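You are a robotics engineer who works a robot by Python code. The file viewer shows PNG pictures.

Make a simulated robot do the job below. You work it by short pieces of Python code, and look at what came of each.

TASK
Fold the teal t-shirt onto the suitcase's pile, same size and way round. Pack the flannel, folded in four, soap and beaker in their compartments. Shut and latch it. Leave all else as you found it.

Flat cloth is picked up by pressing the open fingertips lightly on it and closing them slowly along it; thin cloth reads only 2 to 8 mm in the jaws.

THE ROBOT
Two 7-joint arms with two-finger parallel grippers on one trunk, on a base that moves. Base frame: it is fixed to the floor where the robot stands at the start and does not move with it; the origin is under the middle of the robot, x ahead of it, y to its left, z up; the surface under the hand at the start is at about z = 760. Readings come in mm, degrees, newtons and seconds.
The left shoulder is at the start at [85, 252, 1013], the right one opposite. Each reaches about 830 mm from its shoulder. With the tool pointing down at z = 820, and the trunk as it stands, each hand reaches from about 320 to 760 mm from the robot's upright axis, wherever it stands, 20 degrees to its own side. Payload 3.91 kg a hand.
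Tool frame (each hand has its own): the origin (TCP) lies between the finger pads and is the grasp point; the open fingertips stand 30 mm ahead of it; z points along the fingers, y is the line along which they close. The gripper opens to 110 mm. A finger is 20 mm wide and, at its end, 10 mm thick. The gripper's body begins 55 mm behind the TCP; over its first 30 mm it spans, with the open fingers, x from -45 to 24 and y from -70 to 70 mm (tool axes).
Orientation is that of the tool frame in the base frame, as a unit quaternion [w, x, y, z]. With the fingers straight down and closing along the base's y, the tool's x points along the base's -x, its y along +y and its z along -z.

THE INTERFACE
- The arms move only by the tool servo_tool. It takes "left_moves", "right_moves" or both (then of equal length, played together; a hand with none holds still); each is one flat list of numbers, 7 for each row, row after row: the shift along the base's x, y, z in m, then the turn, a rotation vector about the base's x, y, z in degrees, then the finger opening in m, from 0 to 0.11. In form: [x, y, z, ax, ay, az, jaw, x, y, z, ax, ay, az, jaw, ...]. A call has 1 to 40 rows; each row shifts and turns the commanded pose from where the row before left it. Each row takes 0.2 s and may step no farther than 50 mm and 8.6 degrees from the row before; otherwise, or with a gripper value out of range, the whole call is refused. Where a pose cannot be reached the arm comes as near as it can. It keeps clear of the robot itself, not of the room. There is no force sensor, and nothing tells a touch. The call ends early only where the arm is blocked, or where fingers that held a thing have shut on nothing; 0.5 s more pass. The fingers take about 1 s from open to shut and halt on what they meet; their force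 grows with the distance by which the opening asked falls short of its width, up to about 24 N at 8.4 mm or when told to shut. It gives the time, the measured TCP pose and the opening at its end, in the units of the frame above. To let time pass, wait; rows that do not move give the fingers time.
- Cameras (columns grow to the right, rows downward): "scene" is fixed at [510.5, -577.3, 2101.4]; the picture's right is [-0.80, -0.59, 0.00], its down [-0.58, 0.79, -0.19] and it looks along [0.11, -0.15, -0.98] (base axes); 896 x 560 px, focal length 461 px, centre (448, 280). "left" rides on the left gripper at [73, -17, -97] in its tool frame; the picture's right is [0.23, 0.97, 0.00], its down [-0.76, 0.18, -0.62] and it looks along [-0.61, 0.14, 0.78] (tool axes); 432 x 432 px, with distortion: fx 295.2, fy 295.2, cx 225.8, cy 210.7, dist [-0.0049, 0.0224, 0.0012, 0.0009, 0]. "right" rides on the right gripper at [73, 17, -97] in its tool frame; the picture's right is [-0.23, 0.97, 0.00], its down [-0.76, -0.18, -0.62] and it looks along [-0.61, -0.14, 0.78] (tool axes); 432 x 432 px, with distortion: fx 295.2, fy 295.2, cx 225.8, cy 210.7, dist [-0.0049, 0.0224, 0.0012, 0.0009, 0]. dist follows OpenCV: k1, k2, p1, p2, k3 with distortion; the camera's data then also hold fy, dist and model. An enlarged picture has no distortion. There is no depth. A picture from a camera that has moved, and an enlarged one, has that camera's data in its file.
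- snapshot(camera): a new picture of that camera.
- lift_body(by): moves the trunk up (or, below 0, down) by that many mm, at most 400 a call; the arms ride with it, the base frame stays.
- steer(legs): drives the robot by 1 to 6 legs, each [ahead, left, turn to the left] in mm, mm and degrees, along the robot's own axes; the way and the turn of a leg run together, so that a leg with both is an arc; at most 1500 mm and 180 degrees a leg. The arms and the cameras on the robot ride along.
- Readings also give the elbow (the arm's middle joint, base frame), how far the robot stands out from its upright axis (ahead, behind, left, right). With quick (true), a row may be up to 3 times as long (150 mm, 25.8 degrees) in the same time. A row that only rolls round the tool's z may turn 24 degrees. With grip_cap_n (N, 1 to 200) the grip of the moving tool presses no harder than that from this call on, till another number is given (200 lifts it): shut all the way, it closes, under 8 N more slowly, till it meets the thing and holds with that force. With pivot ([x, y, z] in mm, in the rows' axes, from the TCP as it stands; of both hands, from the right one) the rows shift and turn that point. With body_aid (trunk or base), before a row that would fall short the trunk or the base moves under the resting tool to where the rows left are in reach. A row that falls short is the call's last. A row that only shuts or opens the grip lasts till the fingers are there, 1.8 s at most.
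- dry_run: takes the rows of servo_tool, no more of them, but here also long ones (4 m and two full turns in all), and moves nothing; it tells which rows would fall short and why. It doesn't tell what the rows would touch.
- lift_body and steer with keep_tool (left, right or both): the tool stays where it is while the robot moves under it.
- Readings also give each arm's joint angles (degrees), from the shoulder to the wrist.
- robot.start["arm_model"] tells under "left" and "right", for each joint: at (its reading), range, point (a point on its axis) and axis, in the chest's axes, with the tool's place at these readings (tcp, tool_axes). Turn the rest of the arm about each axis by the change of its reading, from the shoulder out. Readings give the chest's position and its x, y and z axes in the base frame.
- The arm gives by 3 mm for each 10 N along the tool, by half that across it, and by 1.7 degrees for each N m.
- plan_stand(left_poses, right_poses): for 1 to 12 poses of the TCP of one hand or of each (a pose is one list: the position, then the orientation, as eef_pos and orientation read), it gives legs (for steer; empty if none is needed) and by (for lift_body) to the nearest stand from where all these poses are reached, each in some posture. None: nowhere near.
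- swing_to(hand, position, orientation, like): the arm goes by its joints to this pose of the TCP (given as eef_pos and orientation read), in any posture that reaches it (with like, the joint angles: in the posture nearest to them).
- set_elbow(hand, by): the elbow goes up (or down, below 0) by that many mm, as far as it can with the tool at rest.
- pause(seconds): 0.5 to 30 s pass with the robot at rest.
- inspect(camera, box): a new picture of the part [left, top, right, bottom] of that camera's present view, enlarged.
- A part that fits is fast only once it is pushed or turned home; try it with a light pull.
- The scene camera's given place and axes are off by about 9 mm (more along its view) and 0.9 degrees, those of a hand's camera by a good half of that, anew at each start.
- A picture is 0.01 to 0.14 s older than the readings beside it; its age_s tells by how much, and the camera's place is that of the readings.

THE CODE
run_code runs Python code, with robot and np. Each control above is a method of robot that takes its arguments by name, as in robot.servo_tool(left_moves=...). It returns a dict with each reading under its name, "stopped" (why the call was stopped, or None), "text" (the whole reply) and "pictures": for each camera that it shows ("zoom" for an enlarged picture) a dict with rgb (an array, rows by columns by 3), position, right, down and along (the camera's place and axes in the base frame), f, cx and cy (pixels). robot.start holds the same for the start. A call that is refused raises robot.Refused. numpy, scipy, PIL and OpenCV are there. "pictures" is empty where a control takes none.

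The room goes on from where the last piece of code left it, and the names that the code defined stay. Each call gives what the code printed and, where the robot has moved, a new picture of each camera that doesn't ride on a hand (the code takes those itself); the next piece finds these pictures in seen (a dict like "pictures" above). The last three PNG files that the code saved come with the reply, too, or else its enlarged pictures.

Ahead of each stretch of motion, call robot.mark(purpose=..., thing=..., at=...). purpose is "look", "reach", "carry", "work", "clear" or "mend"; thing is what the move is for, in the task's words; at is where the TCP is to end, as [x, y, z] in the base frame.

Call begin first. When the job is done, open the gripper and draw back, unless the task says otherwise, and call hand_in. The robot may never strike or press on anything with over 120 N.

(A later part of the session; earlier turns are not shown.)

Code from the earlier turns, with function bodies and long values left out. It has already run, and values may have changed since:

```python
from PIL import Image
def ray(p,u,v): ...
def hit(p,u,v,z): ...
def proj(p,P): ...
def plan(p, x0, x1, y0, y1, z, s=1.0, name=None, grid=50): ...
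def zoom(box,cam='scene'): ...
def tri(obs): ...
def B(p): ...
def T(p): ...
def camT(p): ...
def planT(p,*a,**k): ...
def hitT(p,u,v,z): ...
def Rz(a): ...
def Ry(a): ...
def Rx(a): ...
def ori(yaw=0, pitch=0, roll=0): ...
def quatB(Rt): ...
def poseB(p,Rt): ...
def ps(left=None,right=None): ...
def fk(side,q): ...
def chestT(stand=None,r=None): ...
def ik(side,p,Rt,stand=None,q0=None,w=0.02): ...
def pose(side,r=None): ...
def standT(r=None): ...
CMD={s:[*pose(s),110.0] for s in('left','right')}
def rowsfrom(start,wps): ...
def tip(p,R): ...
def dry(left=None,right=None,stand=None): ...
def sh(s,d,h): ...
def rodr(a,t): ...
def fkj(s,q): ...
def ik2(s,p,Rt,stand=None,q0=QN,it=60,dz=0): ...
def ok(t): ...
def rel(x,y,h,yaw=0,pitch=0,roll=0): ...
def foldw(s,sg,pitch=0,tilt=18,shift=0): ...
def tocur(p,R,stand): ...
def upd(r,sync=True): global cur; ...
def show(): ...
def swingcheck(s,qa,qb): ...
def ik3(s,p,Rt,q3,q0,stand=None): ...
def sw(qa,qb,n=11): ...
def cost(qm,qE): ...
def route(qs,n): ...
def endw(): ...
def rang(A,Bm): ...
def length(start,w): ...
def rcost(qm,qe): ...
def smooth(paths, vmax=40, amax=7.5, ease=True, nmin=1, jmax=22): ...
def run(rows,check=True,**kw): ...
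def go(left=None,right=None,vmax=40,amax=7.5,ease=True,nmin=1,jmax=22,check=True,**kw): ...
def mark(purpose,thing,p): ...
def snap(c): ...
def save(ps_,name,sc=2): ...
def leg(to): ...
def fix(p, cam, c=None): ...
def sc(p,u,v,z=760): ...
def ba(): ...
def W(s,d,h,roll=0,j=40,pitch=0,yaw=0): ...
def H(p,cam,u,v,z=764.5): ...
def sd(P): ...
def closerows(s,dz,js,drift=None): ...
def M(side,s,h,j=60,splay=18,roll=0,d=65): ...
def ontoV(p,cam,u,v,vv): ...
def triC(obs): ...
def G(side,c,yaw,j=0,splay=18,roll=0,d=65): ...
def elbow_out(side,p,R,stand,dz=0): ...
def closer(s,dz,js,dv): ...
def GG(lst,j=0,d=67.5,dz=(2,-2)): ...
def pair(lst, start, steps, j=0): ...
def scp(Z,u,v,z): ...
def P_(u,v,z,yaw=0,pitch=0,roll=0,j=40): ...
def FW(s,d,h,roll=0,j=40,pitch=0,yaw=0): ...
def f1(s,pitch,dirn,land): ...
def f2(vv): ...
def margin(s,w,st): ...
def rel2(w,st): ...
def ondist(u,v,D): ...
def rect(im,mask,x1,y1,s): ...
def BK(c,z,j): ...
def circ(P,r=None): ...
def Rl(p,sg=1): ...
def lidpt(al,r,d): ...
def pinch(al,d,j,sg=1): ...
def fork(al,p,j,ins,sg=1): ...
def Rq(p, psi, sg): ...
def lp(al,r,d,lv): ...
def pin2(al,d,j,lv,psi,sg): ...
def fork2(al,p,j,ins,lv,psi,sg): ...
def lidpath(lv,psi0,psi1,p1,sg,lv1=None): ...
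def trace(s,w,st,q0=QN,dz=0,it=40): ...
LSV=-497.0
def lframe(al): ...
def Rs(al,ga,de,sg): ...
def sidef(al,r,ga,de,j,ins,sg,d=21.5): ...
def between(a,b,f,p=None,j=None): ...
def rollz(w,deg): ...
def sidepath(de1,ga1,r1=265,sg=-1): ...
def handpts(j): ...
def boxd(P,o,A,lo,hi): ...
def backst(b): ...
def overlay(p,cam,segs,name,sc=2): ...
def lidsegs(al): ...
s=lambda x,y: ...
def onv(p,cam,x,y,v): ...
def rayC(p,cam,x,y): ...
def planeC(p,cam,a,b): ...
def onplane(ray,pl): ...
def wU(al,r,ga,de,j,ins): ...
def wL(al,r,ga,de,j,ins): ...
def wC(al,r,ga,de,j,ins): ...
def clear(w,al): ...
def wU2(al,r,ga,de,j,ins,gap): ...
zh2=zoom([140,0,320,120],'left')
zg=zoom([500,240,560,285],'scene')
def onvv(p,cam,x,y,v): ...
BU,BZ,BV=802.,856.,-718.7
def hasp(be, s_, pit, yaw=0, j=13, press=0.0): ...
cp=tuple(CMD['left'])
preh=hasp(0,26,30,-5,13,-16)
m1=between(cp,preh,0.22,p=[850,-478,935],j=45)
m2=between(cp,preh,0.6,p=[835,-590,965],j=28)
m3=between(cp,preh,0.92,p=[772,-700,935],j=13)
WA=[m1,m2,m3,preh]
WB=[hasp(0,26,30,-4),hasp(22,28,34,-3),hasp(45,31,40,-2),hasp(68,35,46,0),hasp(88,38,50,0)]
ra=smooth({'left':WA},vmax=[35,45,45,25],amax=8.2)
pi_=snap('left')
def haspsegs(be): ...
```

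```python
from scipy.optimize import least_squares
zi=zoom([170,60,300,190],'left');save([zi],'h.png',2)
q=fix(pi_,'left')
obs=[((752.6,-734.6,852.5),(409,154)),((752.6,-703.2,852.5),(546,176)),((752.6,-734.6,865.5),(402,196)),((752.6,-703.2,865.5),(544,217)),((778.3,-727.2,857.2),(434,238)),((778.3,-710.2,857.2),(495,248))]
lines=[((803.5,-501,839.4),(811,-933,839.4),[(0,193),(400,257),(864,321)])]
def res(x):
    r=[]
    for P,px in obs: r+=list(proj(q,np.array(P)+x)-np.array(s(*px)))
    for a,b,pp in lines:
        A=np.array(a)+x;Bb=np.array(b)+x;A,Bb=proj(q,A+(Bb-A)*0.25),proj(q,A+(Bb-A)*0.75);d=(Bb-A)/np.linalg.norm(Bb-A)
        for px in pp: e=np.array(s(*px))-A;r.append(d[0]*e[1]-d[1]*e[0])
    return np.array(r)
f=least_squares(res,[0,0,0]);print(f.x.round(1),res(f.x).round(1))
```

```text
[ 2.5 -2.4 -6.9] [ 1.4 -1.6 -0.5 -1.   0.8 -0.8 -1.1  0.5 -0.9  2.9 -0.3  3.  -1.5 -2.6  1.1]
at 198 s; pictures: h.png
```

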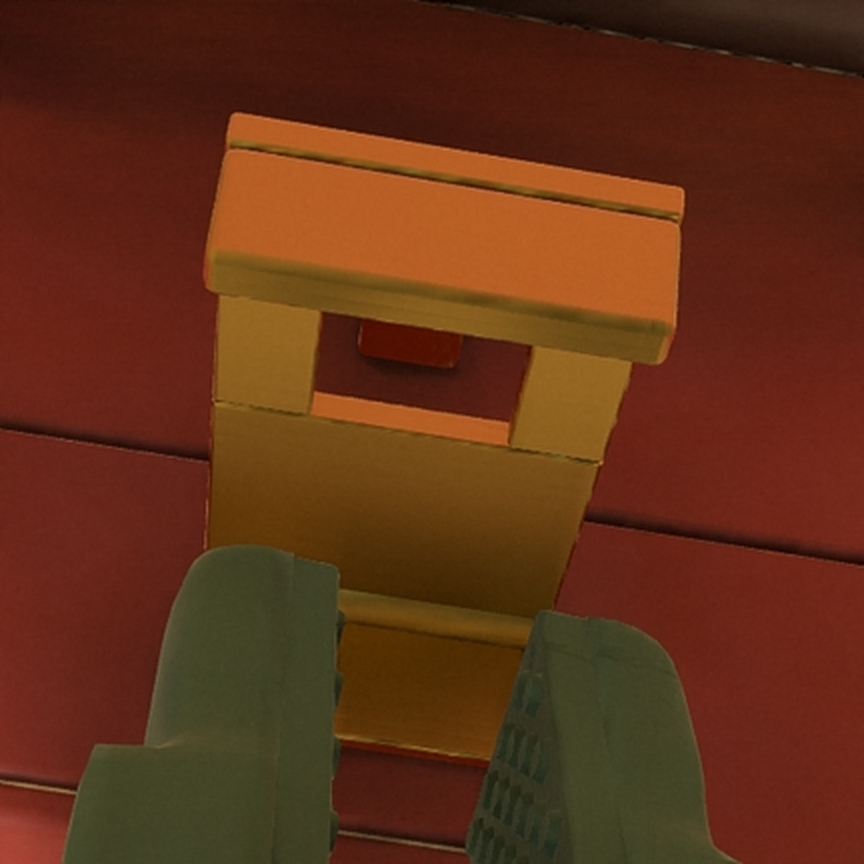

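```python
BU,BZ,BV=804.5,849.4,-721.1
WB=[hasp(0,26,30,-4,13,-2),hasp(22,28,34,-3),hasp(45,31,40,-2),hasp(68,34,46,0)]
mark('work','suitcase latch',hasp(90,37,50,0)[0])
go(left=WB,vmax=[14,12,12,12]);show()
pj=snap('left');overlay(pj,'left',haspsegs(68),'h.png')
zj=zoom([170,60,300,190],'left');save([zj],'h2.png',2)
```

```text
left tcp [ 764.8 -720.4  841. ] dev [-0.5  0.7  0.3] ang [0.  0.1 0.1] gap 13.0 q [ 132.7   24.1 -107.9   90.9 -119.6  103.4  -53.6] elb [ 777.9 -461.8 1048.2]
right tcp [ 373.6 -655.8  903.4] dev [-0.3  0.3  0.2] ang [0. 0. 0.] gap 39.3 q [ 130.1   29.7  -79.7  126.8  -78.5   97.5 -129.3] elb [ 114.  -816.2 1047.1]
t 199.7 stand [ 267.6 -287.6  -61.1] chest [ 301.8 -348.5 1026.3] stopped None out [660.0, 320.0, 440.0, 460.0]
at 200 s; pictures: scene, h.png, h2.png
```

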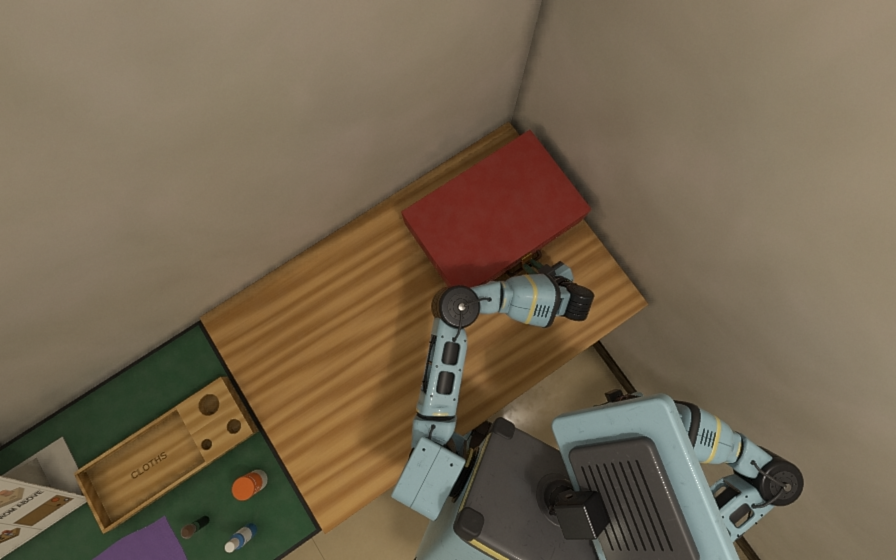

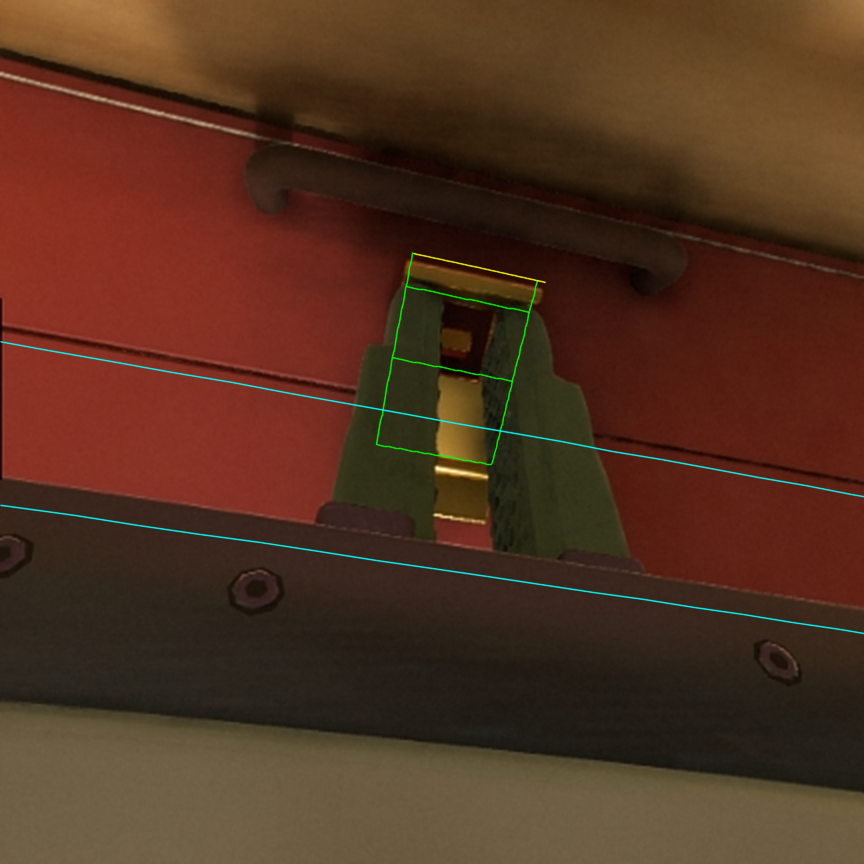

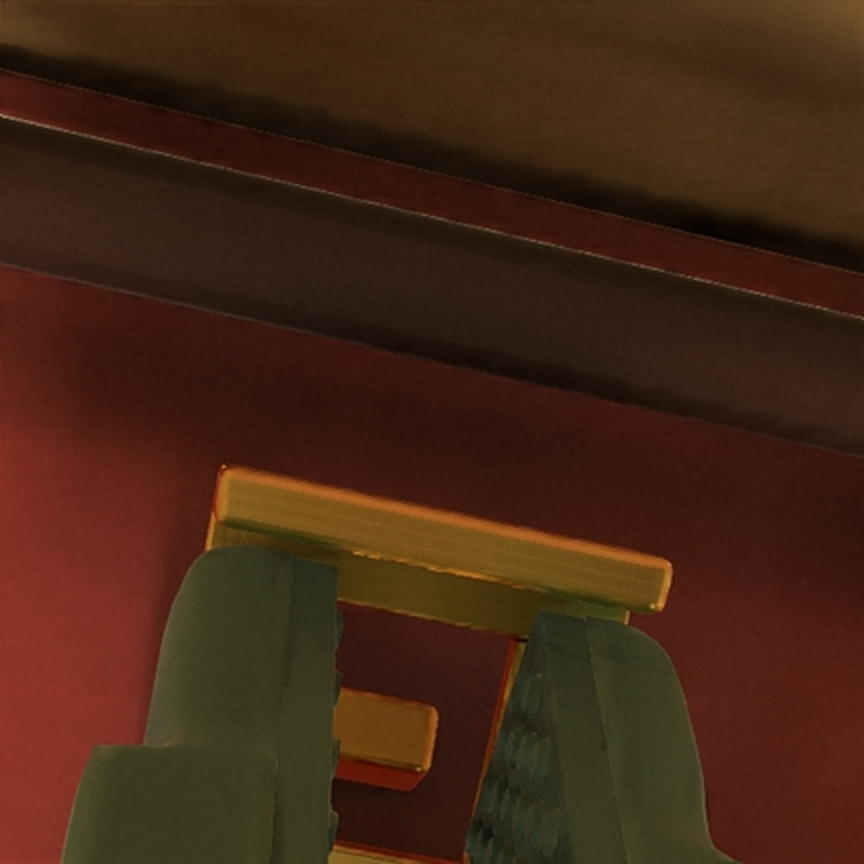

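```python
go(left=[hasp(80,35,48,0),hasp(90,35.5,50,0,13,2.0)],vmax=[8,5]);show()
pk=snap('left');overlay(pk,'left',haspsegs(90),'h.png')
zk=zoom([170,100,300,230],'left');save([zk],'h2.png',2)
```

```text
left tcp [ 773.6 -720.8  833.6] dev [-2.   0.3  0.4] ang [-0.1  0.4  0.2] gap 12.7 q [ 132.2   23.5 -110.2   90.4 -122.7  103.5  -52.8] elb [ 776.7 -464.6 1044. ]
right tcp [ 373.1 -655.7  903.7] dev [-0.9  0.3  0.5] ang [-0.  -0.  -0.1] gap 39.3 q [ 130.1   29.7  -79.7  126.8  -78.5   97.5 -129.3] elb [ 114.  -816.2 1047.1]
t 200.8 stand [ 267.6 -287.6  -61.1] chest [ 301.2 -348.4 1026.3] stopped None out [660.0, 320.0, 430.0, 460.0]
at 201 s; pictures: scene, h.png, h2.png
```

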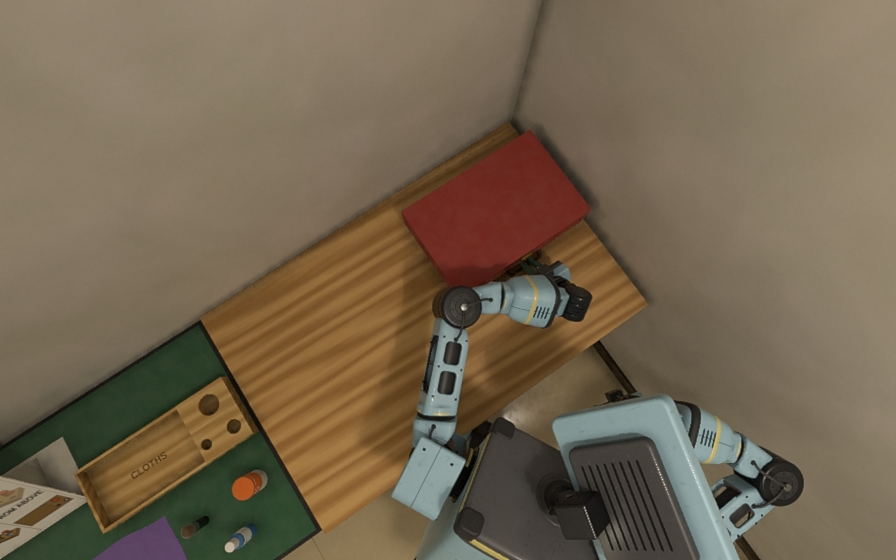

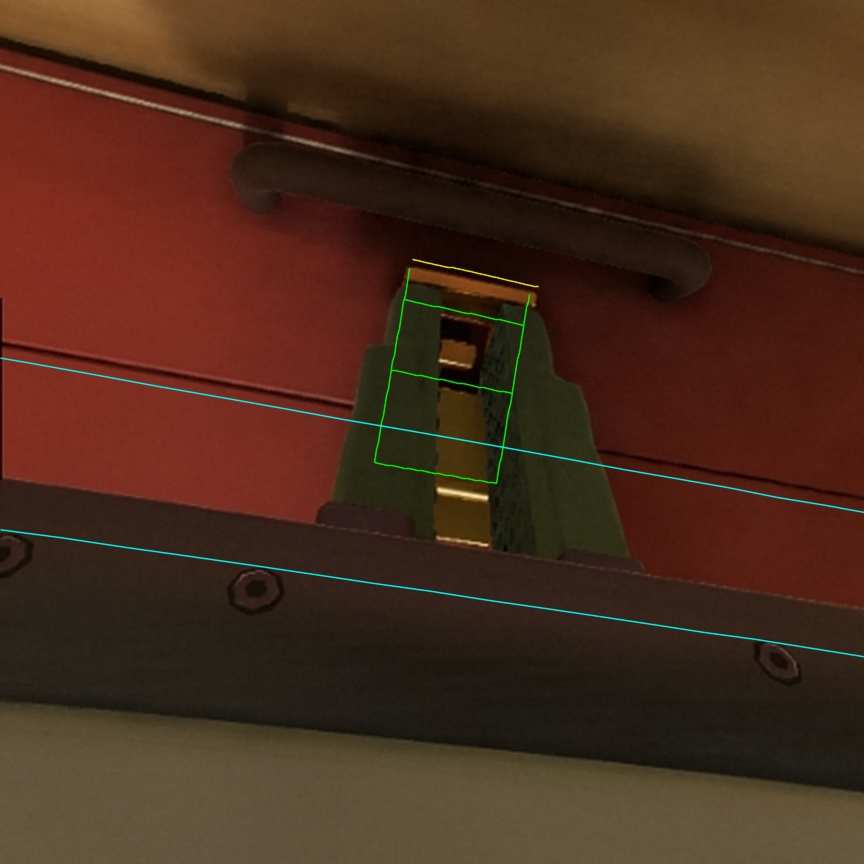

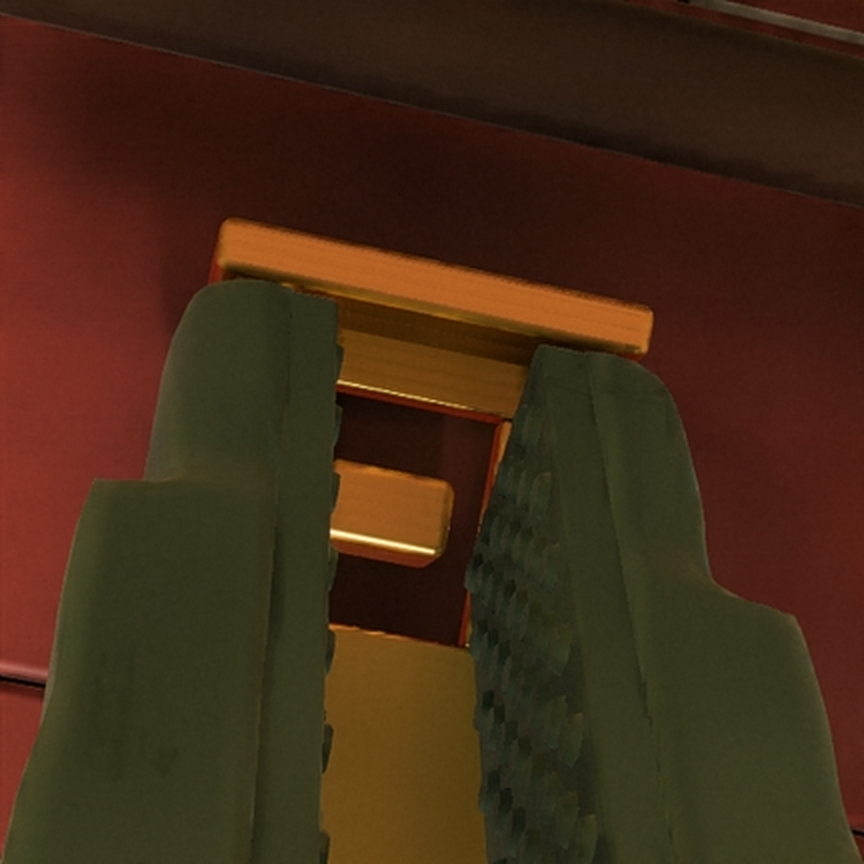

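```python
zl=zoom([500,240,560,285],'scene');save([zl],'z.png',1)
# hasp angle from the hand pictures: fit barrel and angles jointly on the three views
def hp(o,be,s_,v,t):
    b=np.radians(be);h=np.array([-np.cos(b),0,-np.sin(b)]);nn=np.array([-np.sin(b),0,np.cos(b)]);return o+s_*h+t*nn+np.array([0,v,0])
O=[(zi,0,[((49.5,-15.7,-1.5),(230,113)),((49.5,15.7,-1.5),(685,188)),((49.5,-15.7,11.5),(207,253)),((49.5,15.7,11.5),(674,323)),((23.5,-15.7,1.5),(215,402)),((23.5,15.7,1.5),(602,463))]),
   (zj,1,[((49.5,-15.7,11.5),(220,464)),((49.5,15.7,11.5),(674,562)),((41.5,8,1.5),(517,636))]),
   (zk,2,[((49.5,-15.7,11.5),(222,217)),((49.5,15.7,11.5),(656,309)),((41.5,8,1.5),(503,420)),((23.5,8,1.5),(469,648))])]
def res(x):
    r=[]
    for p,k,L in O:
        q=fix(p,'left')
        for a,px in L:
            a=list(a);a[1]*=x[6]
            r+=list(proj(q,hp(x[:3],x[3+k],*a))-np.array(s(*px)))
    return np.array(r)
f=least_squares(lambda x:np.r_[res(x),(x[6]-1)*200],[BU,BV,BZ,0,68,90,1]);print(f.x.round(2),res(f.x).round(1))
```

```text
[ 804.1 -721.4  851.6    3.8   70.    91.2    1. ] [ 0.3 -1.7 -2.1  0.3 -1.9 -3.2 -0.4  2.  -3.2  1.2 -2.6  3.   4.7 -0.9  1.3 -0.9  1.5  1.5  3.  -0.7 -0.5  0.1  0.9  0.4 -1.6  0.2]
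at 201 s; pictures: z.png
```

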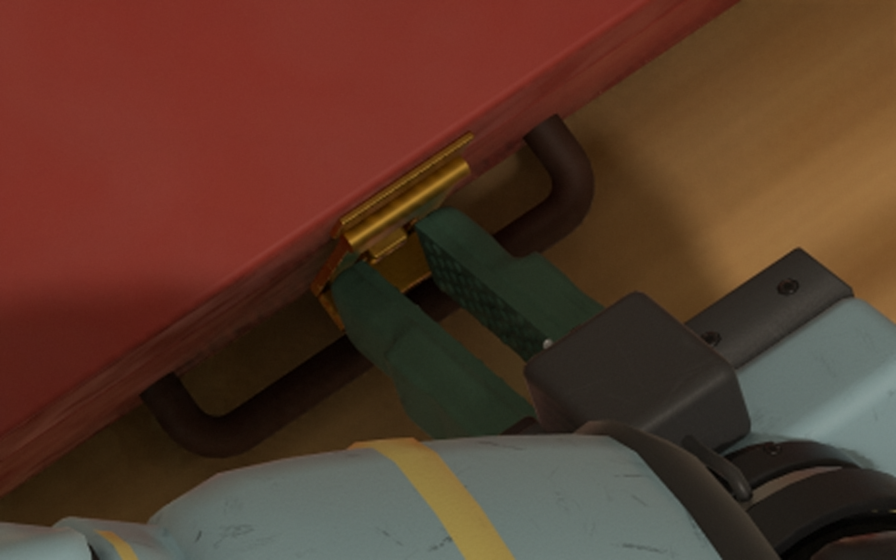

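```python
run({'left':[hasp(90,35.5,50,0,13,4.0)]});show()
zm=zoom([500,240,560,285],'scene');zn=zoom([170,100,300,230],'left')
save([zm],'z.png',1);save([zn],'h2.png',2)
q=fix(zm,'scene')
for be in(84,87,90,93): print(be,proj(q,hp(np.array([802,-718.9,856.]),be,49.5,15.7,-1.5)).round(1),proj(q,hp(np.array([802,-718.9,856.]),be,0,15.7,0)).round(1))
d=np.abs(zm['rgb'].astype(int)-zl['rgb'].astype(int)).sum(2);Image.fromarray(np.clip(d*3,0,255).astype(np.uint8)).save('d.png')
```

```text
left tcp [ 773.7 -721.1  833.9] dev [-3.9  0.   0.7] ang [-0.1  0.5  0. ] gap 12.7 q [ 132.2   23.6 -110.1   90.3 -122.6  103.3  -53. ] elb [ 776.7 -464.6 1044. ]
right tcp [ 372.7 -655.8  903.5] dev [-1.3  0.3  0.3] ang [ 0.  -0.1 -0.1] gap 39.3 q [ 130.1   29.7  -79.7  126.8  -78.5   97.5 -129.3] elb [ 114.  -816.2 1047.1]
t 201.2 stand [ 267.5 -287.6  -61.1] chest [ 301.1 -348.5 1026.1] stopped None out [660.0, 320.0, 430.0, 460.0]
84 [325.8 307.8] [351.8 245.6]
87 [319.3 298.7] [351.8 245.6]
90 [312.8 289.4] [351.8 245.6]
93 [306.4 280.1] [351.8 245.6]
at 201 s; pictures: scene, z.png, h2.png, d.png
```

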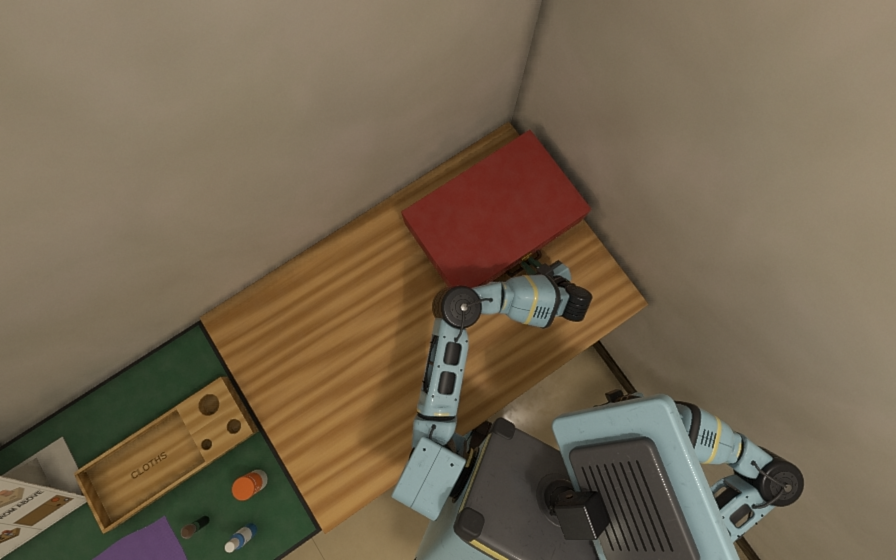

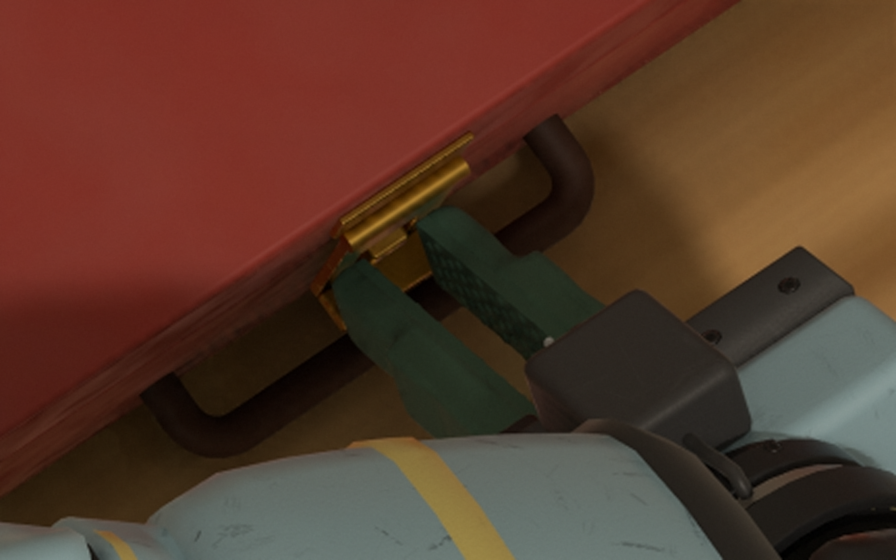

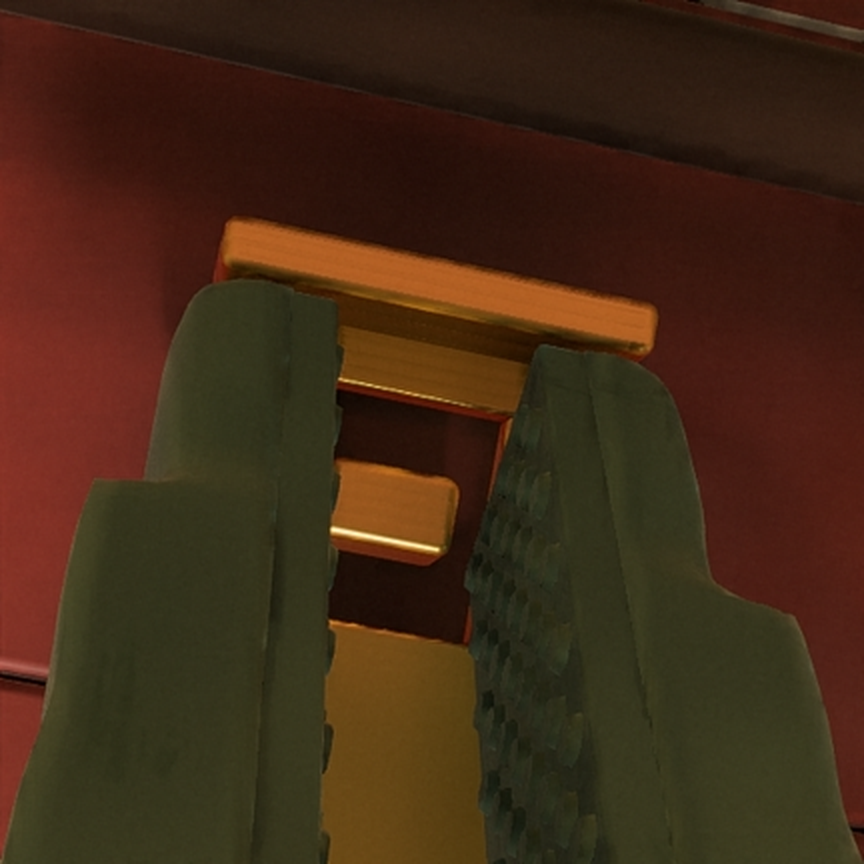

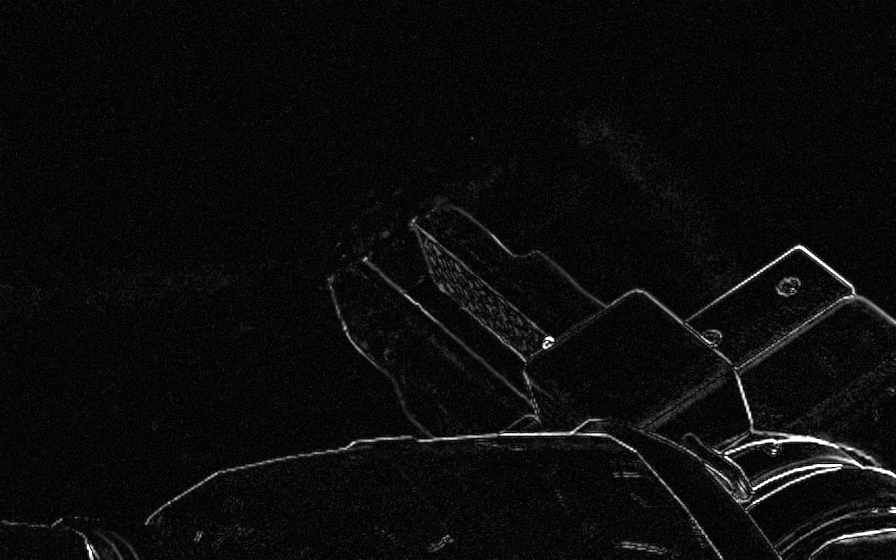

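```python
p0,R0,_=CMD['left']
w1=(p0-R0[:,2]*24+np.array([-3,0,0.]),R0,13);w2=P_(725,-705,895,-12,38,0,70)
mark('clear','suitcase latch',w2[0])
print(go(left=[w1,w2],vmax=[20,40],jmax=30));show()
pl_=snap('left');zo=zoom([130,40,330,240],'left');save([pl_,zo],'h.png')
zp=zoom([390,115,610,320],'scene');save([zp],'z.png',1)
```

```text
True
left tcp [ 706.3 -700.   919.1] dev [-0.6  1.1  0.5] ang [-0.3 -0.   0.1] gap 69.7 q [ 142.7   27.5 -103.   103.9 -107.9  102.5  -58.5] elb [ 784.7 -436.8 1104.1]
right tcp [ 373.5 -655.7  903.4] dev [-0.5  0.4  0.2] ang [-0.  -0.  -0.1] gap 39.3 q [ 130.    29.7  -79.8  126.8  -78.7   97.4 -129.4] elb [ 113.9 -816.3 1048. ]
t 202.8 stand [ 267.6 -287.6  -61.1] chest [ 301.8 -348.3 1027.1] stopped None out [620.0, 320.0, 440.0, 460.0]
at 203 s; pictures: scene, h.png, z.png
```

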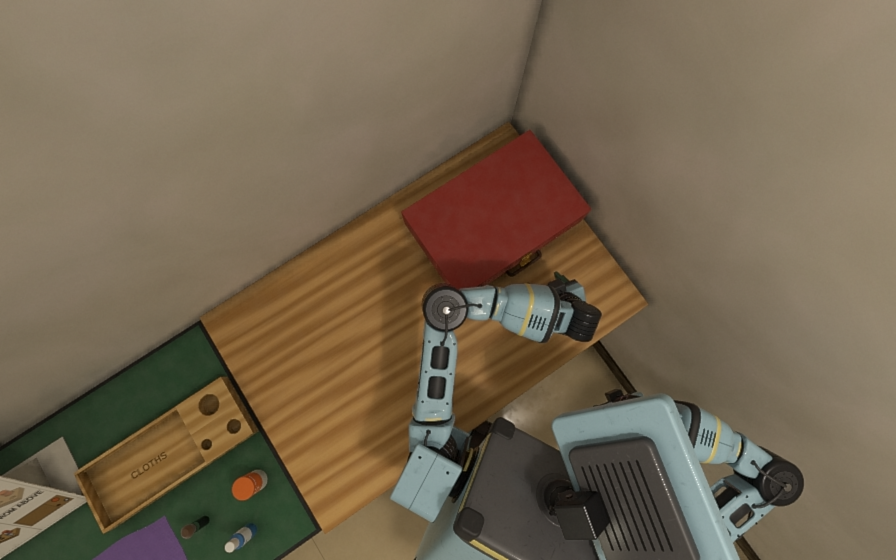

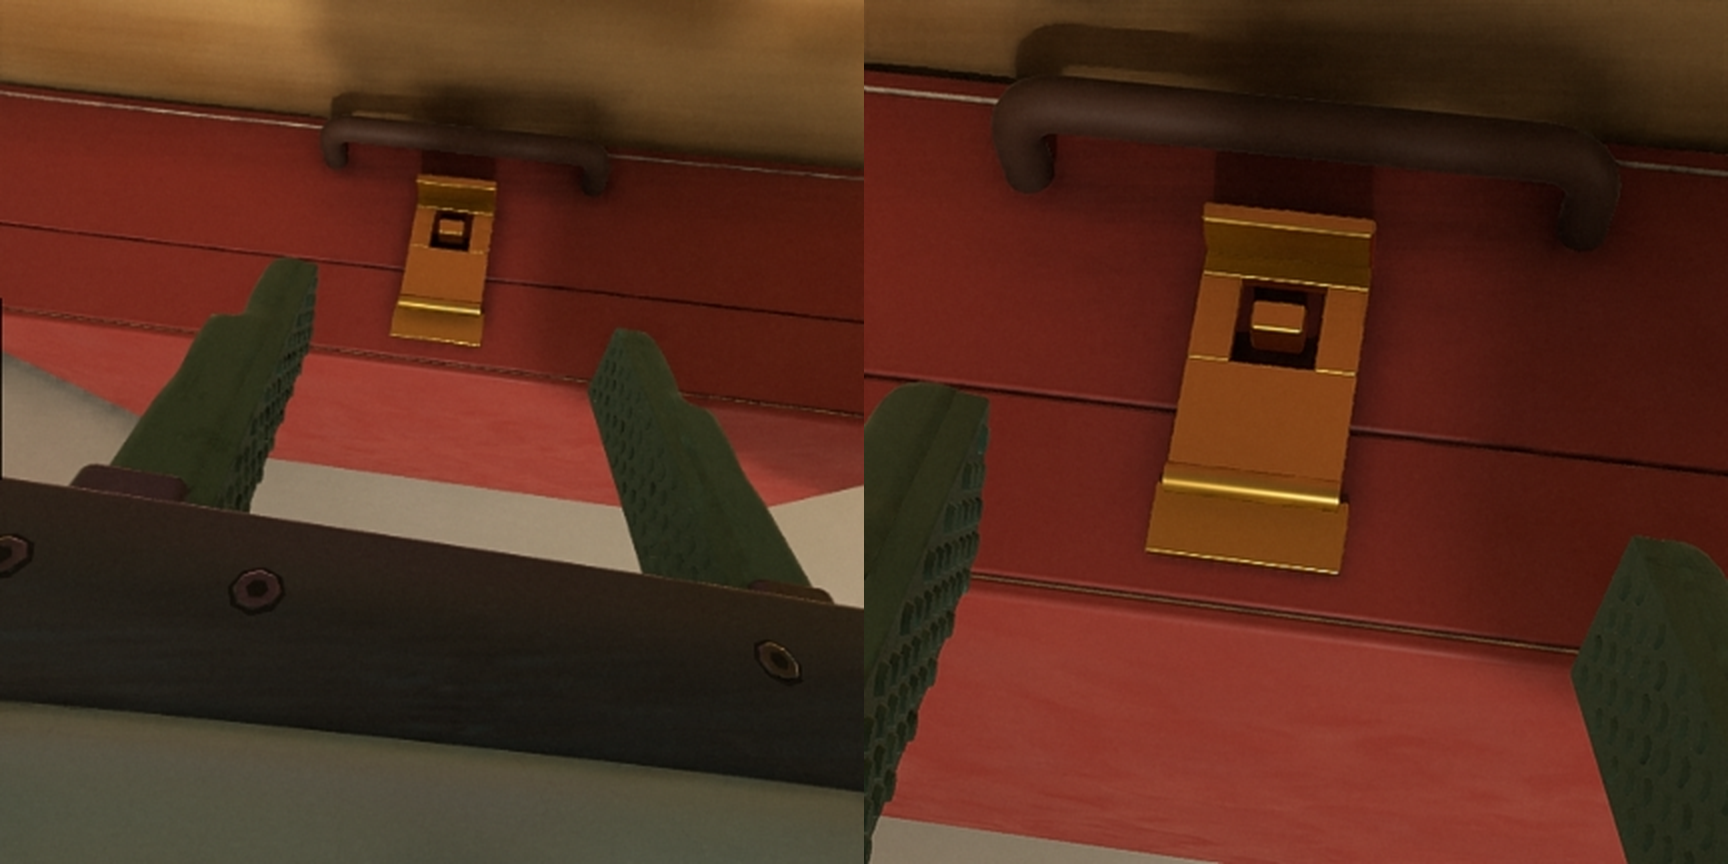

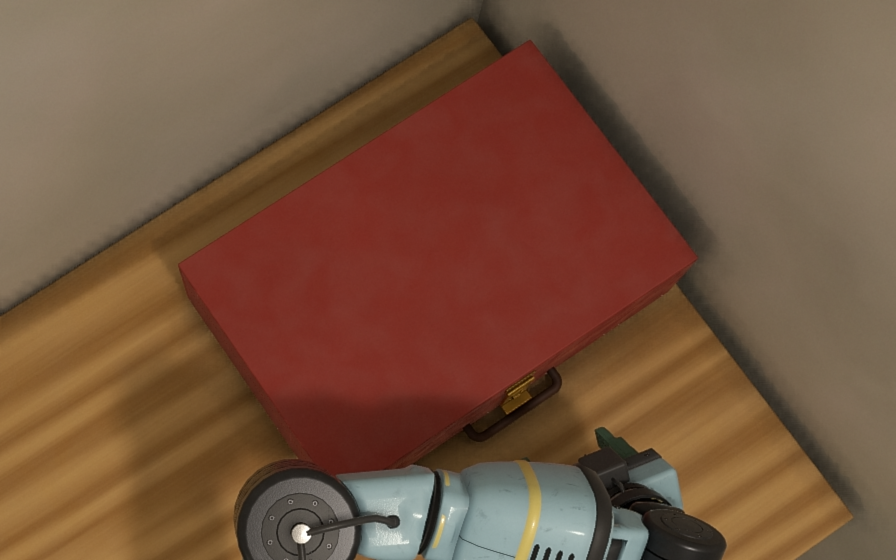

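```python
a=robot.start['pictures']['scene'];b=snap('scene')
Image.fromarray(np.vstack([a['rgb'],b['rgb']])).save('h.png')
zq=zoom([500,240,560,285],'scene');save([zq],'z.png',1)
```

```text
at 203 s; pictures: h.png, z.png
```

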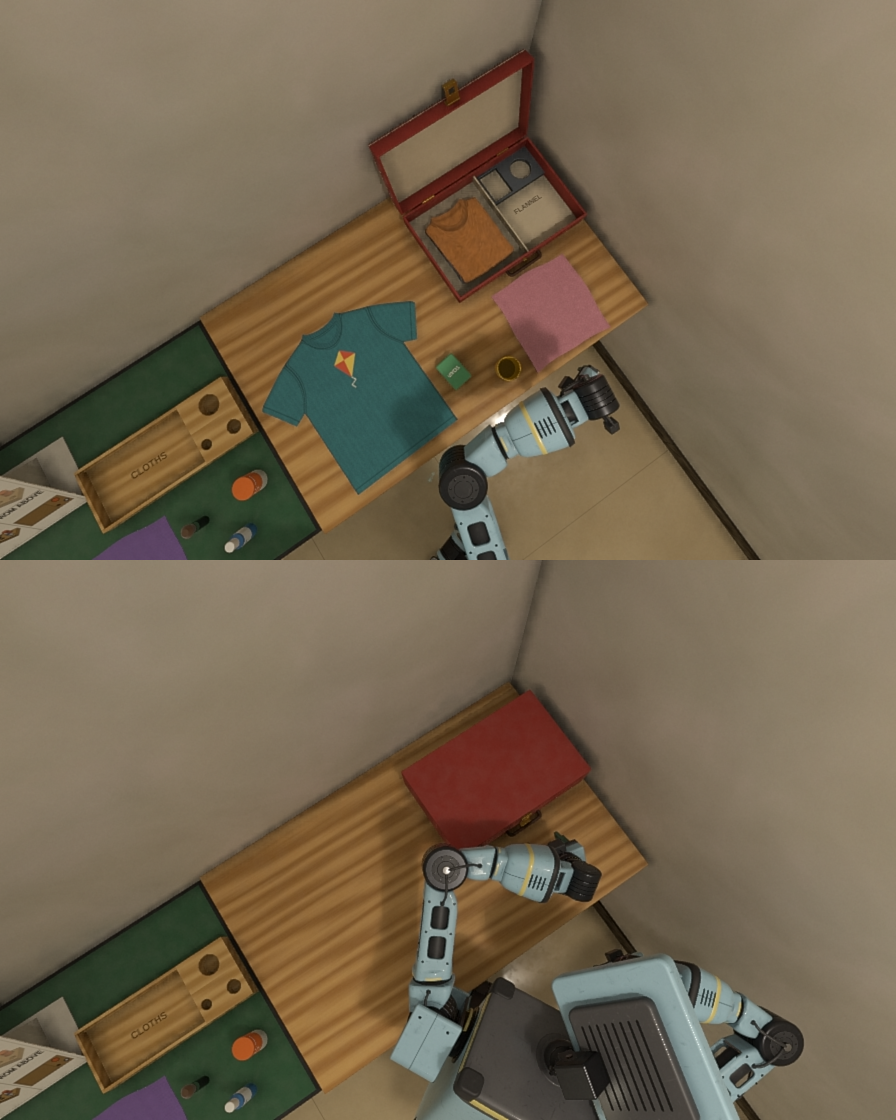

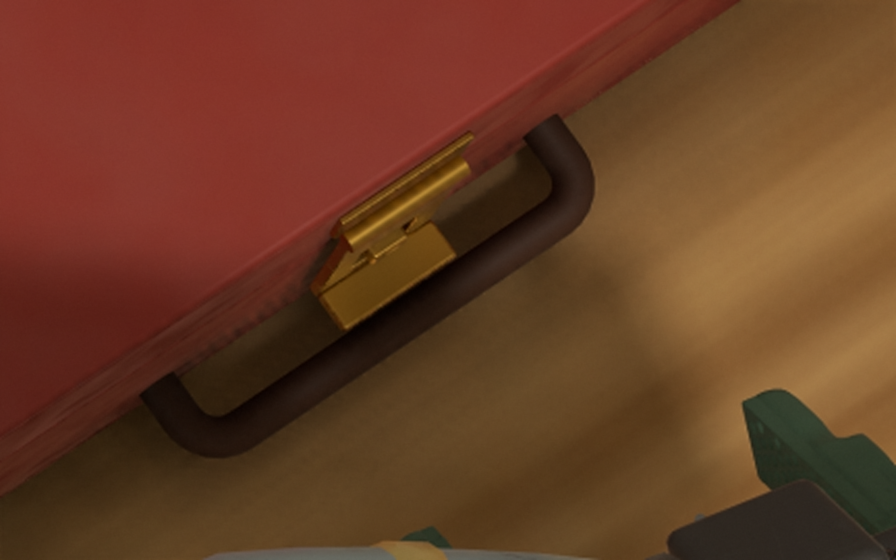

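Request:
hand_in()

```text
Handed in.
```

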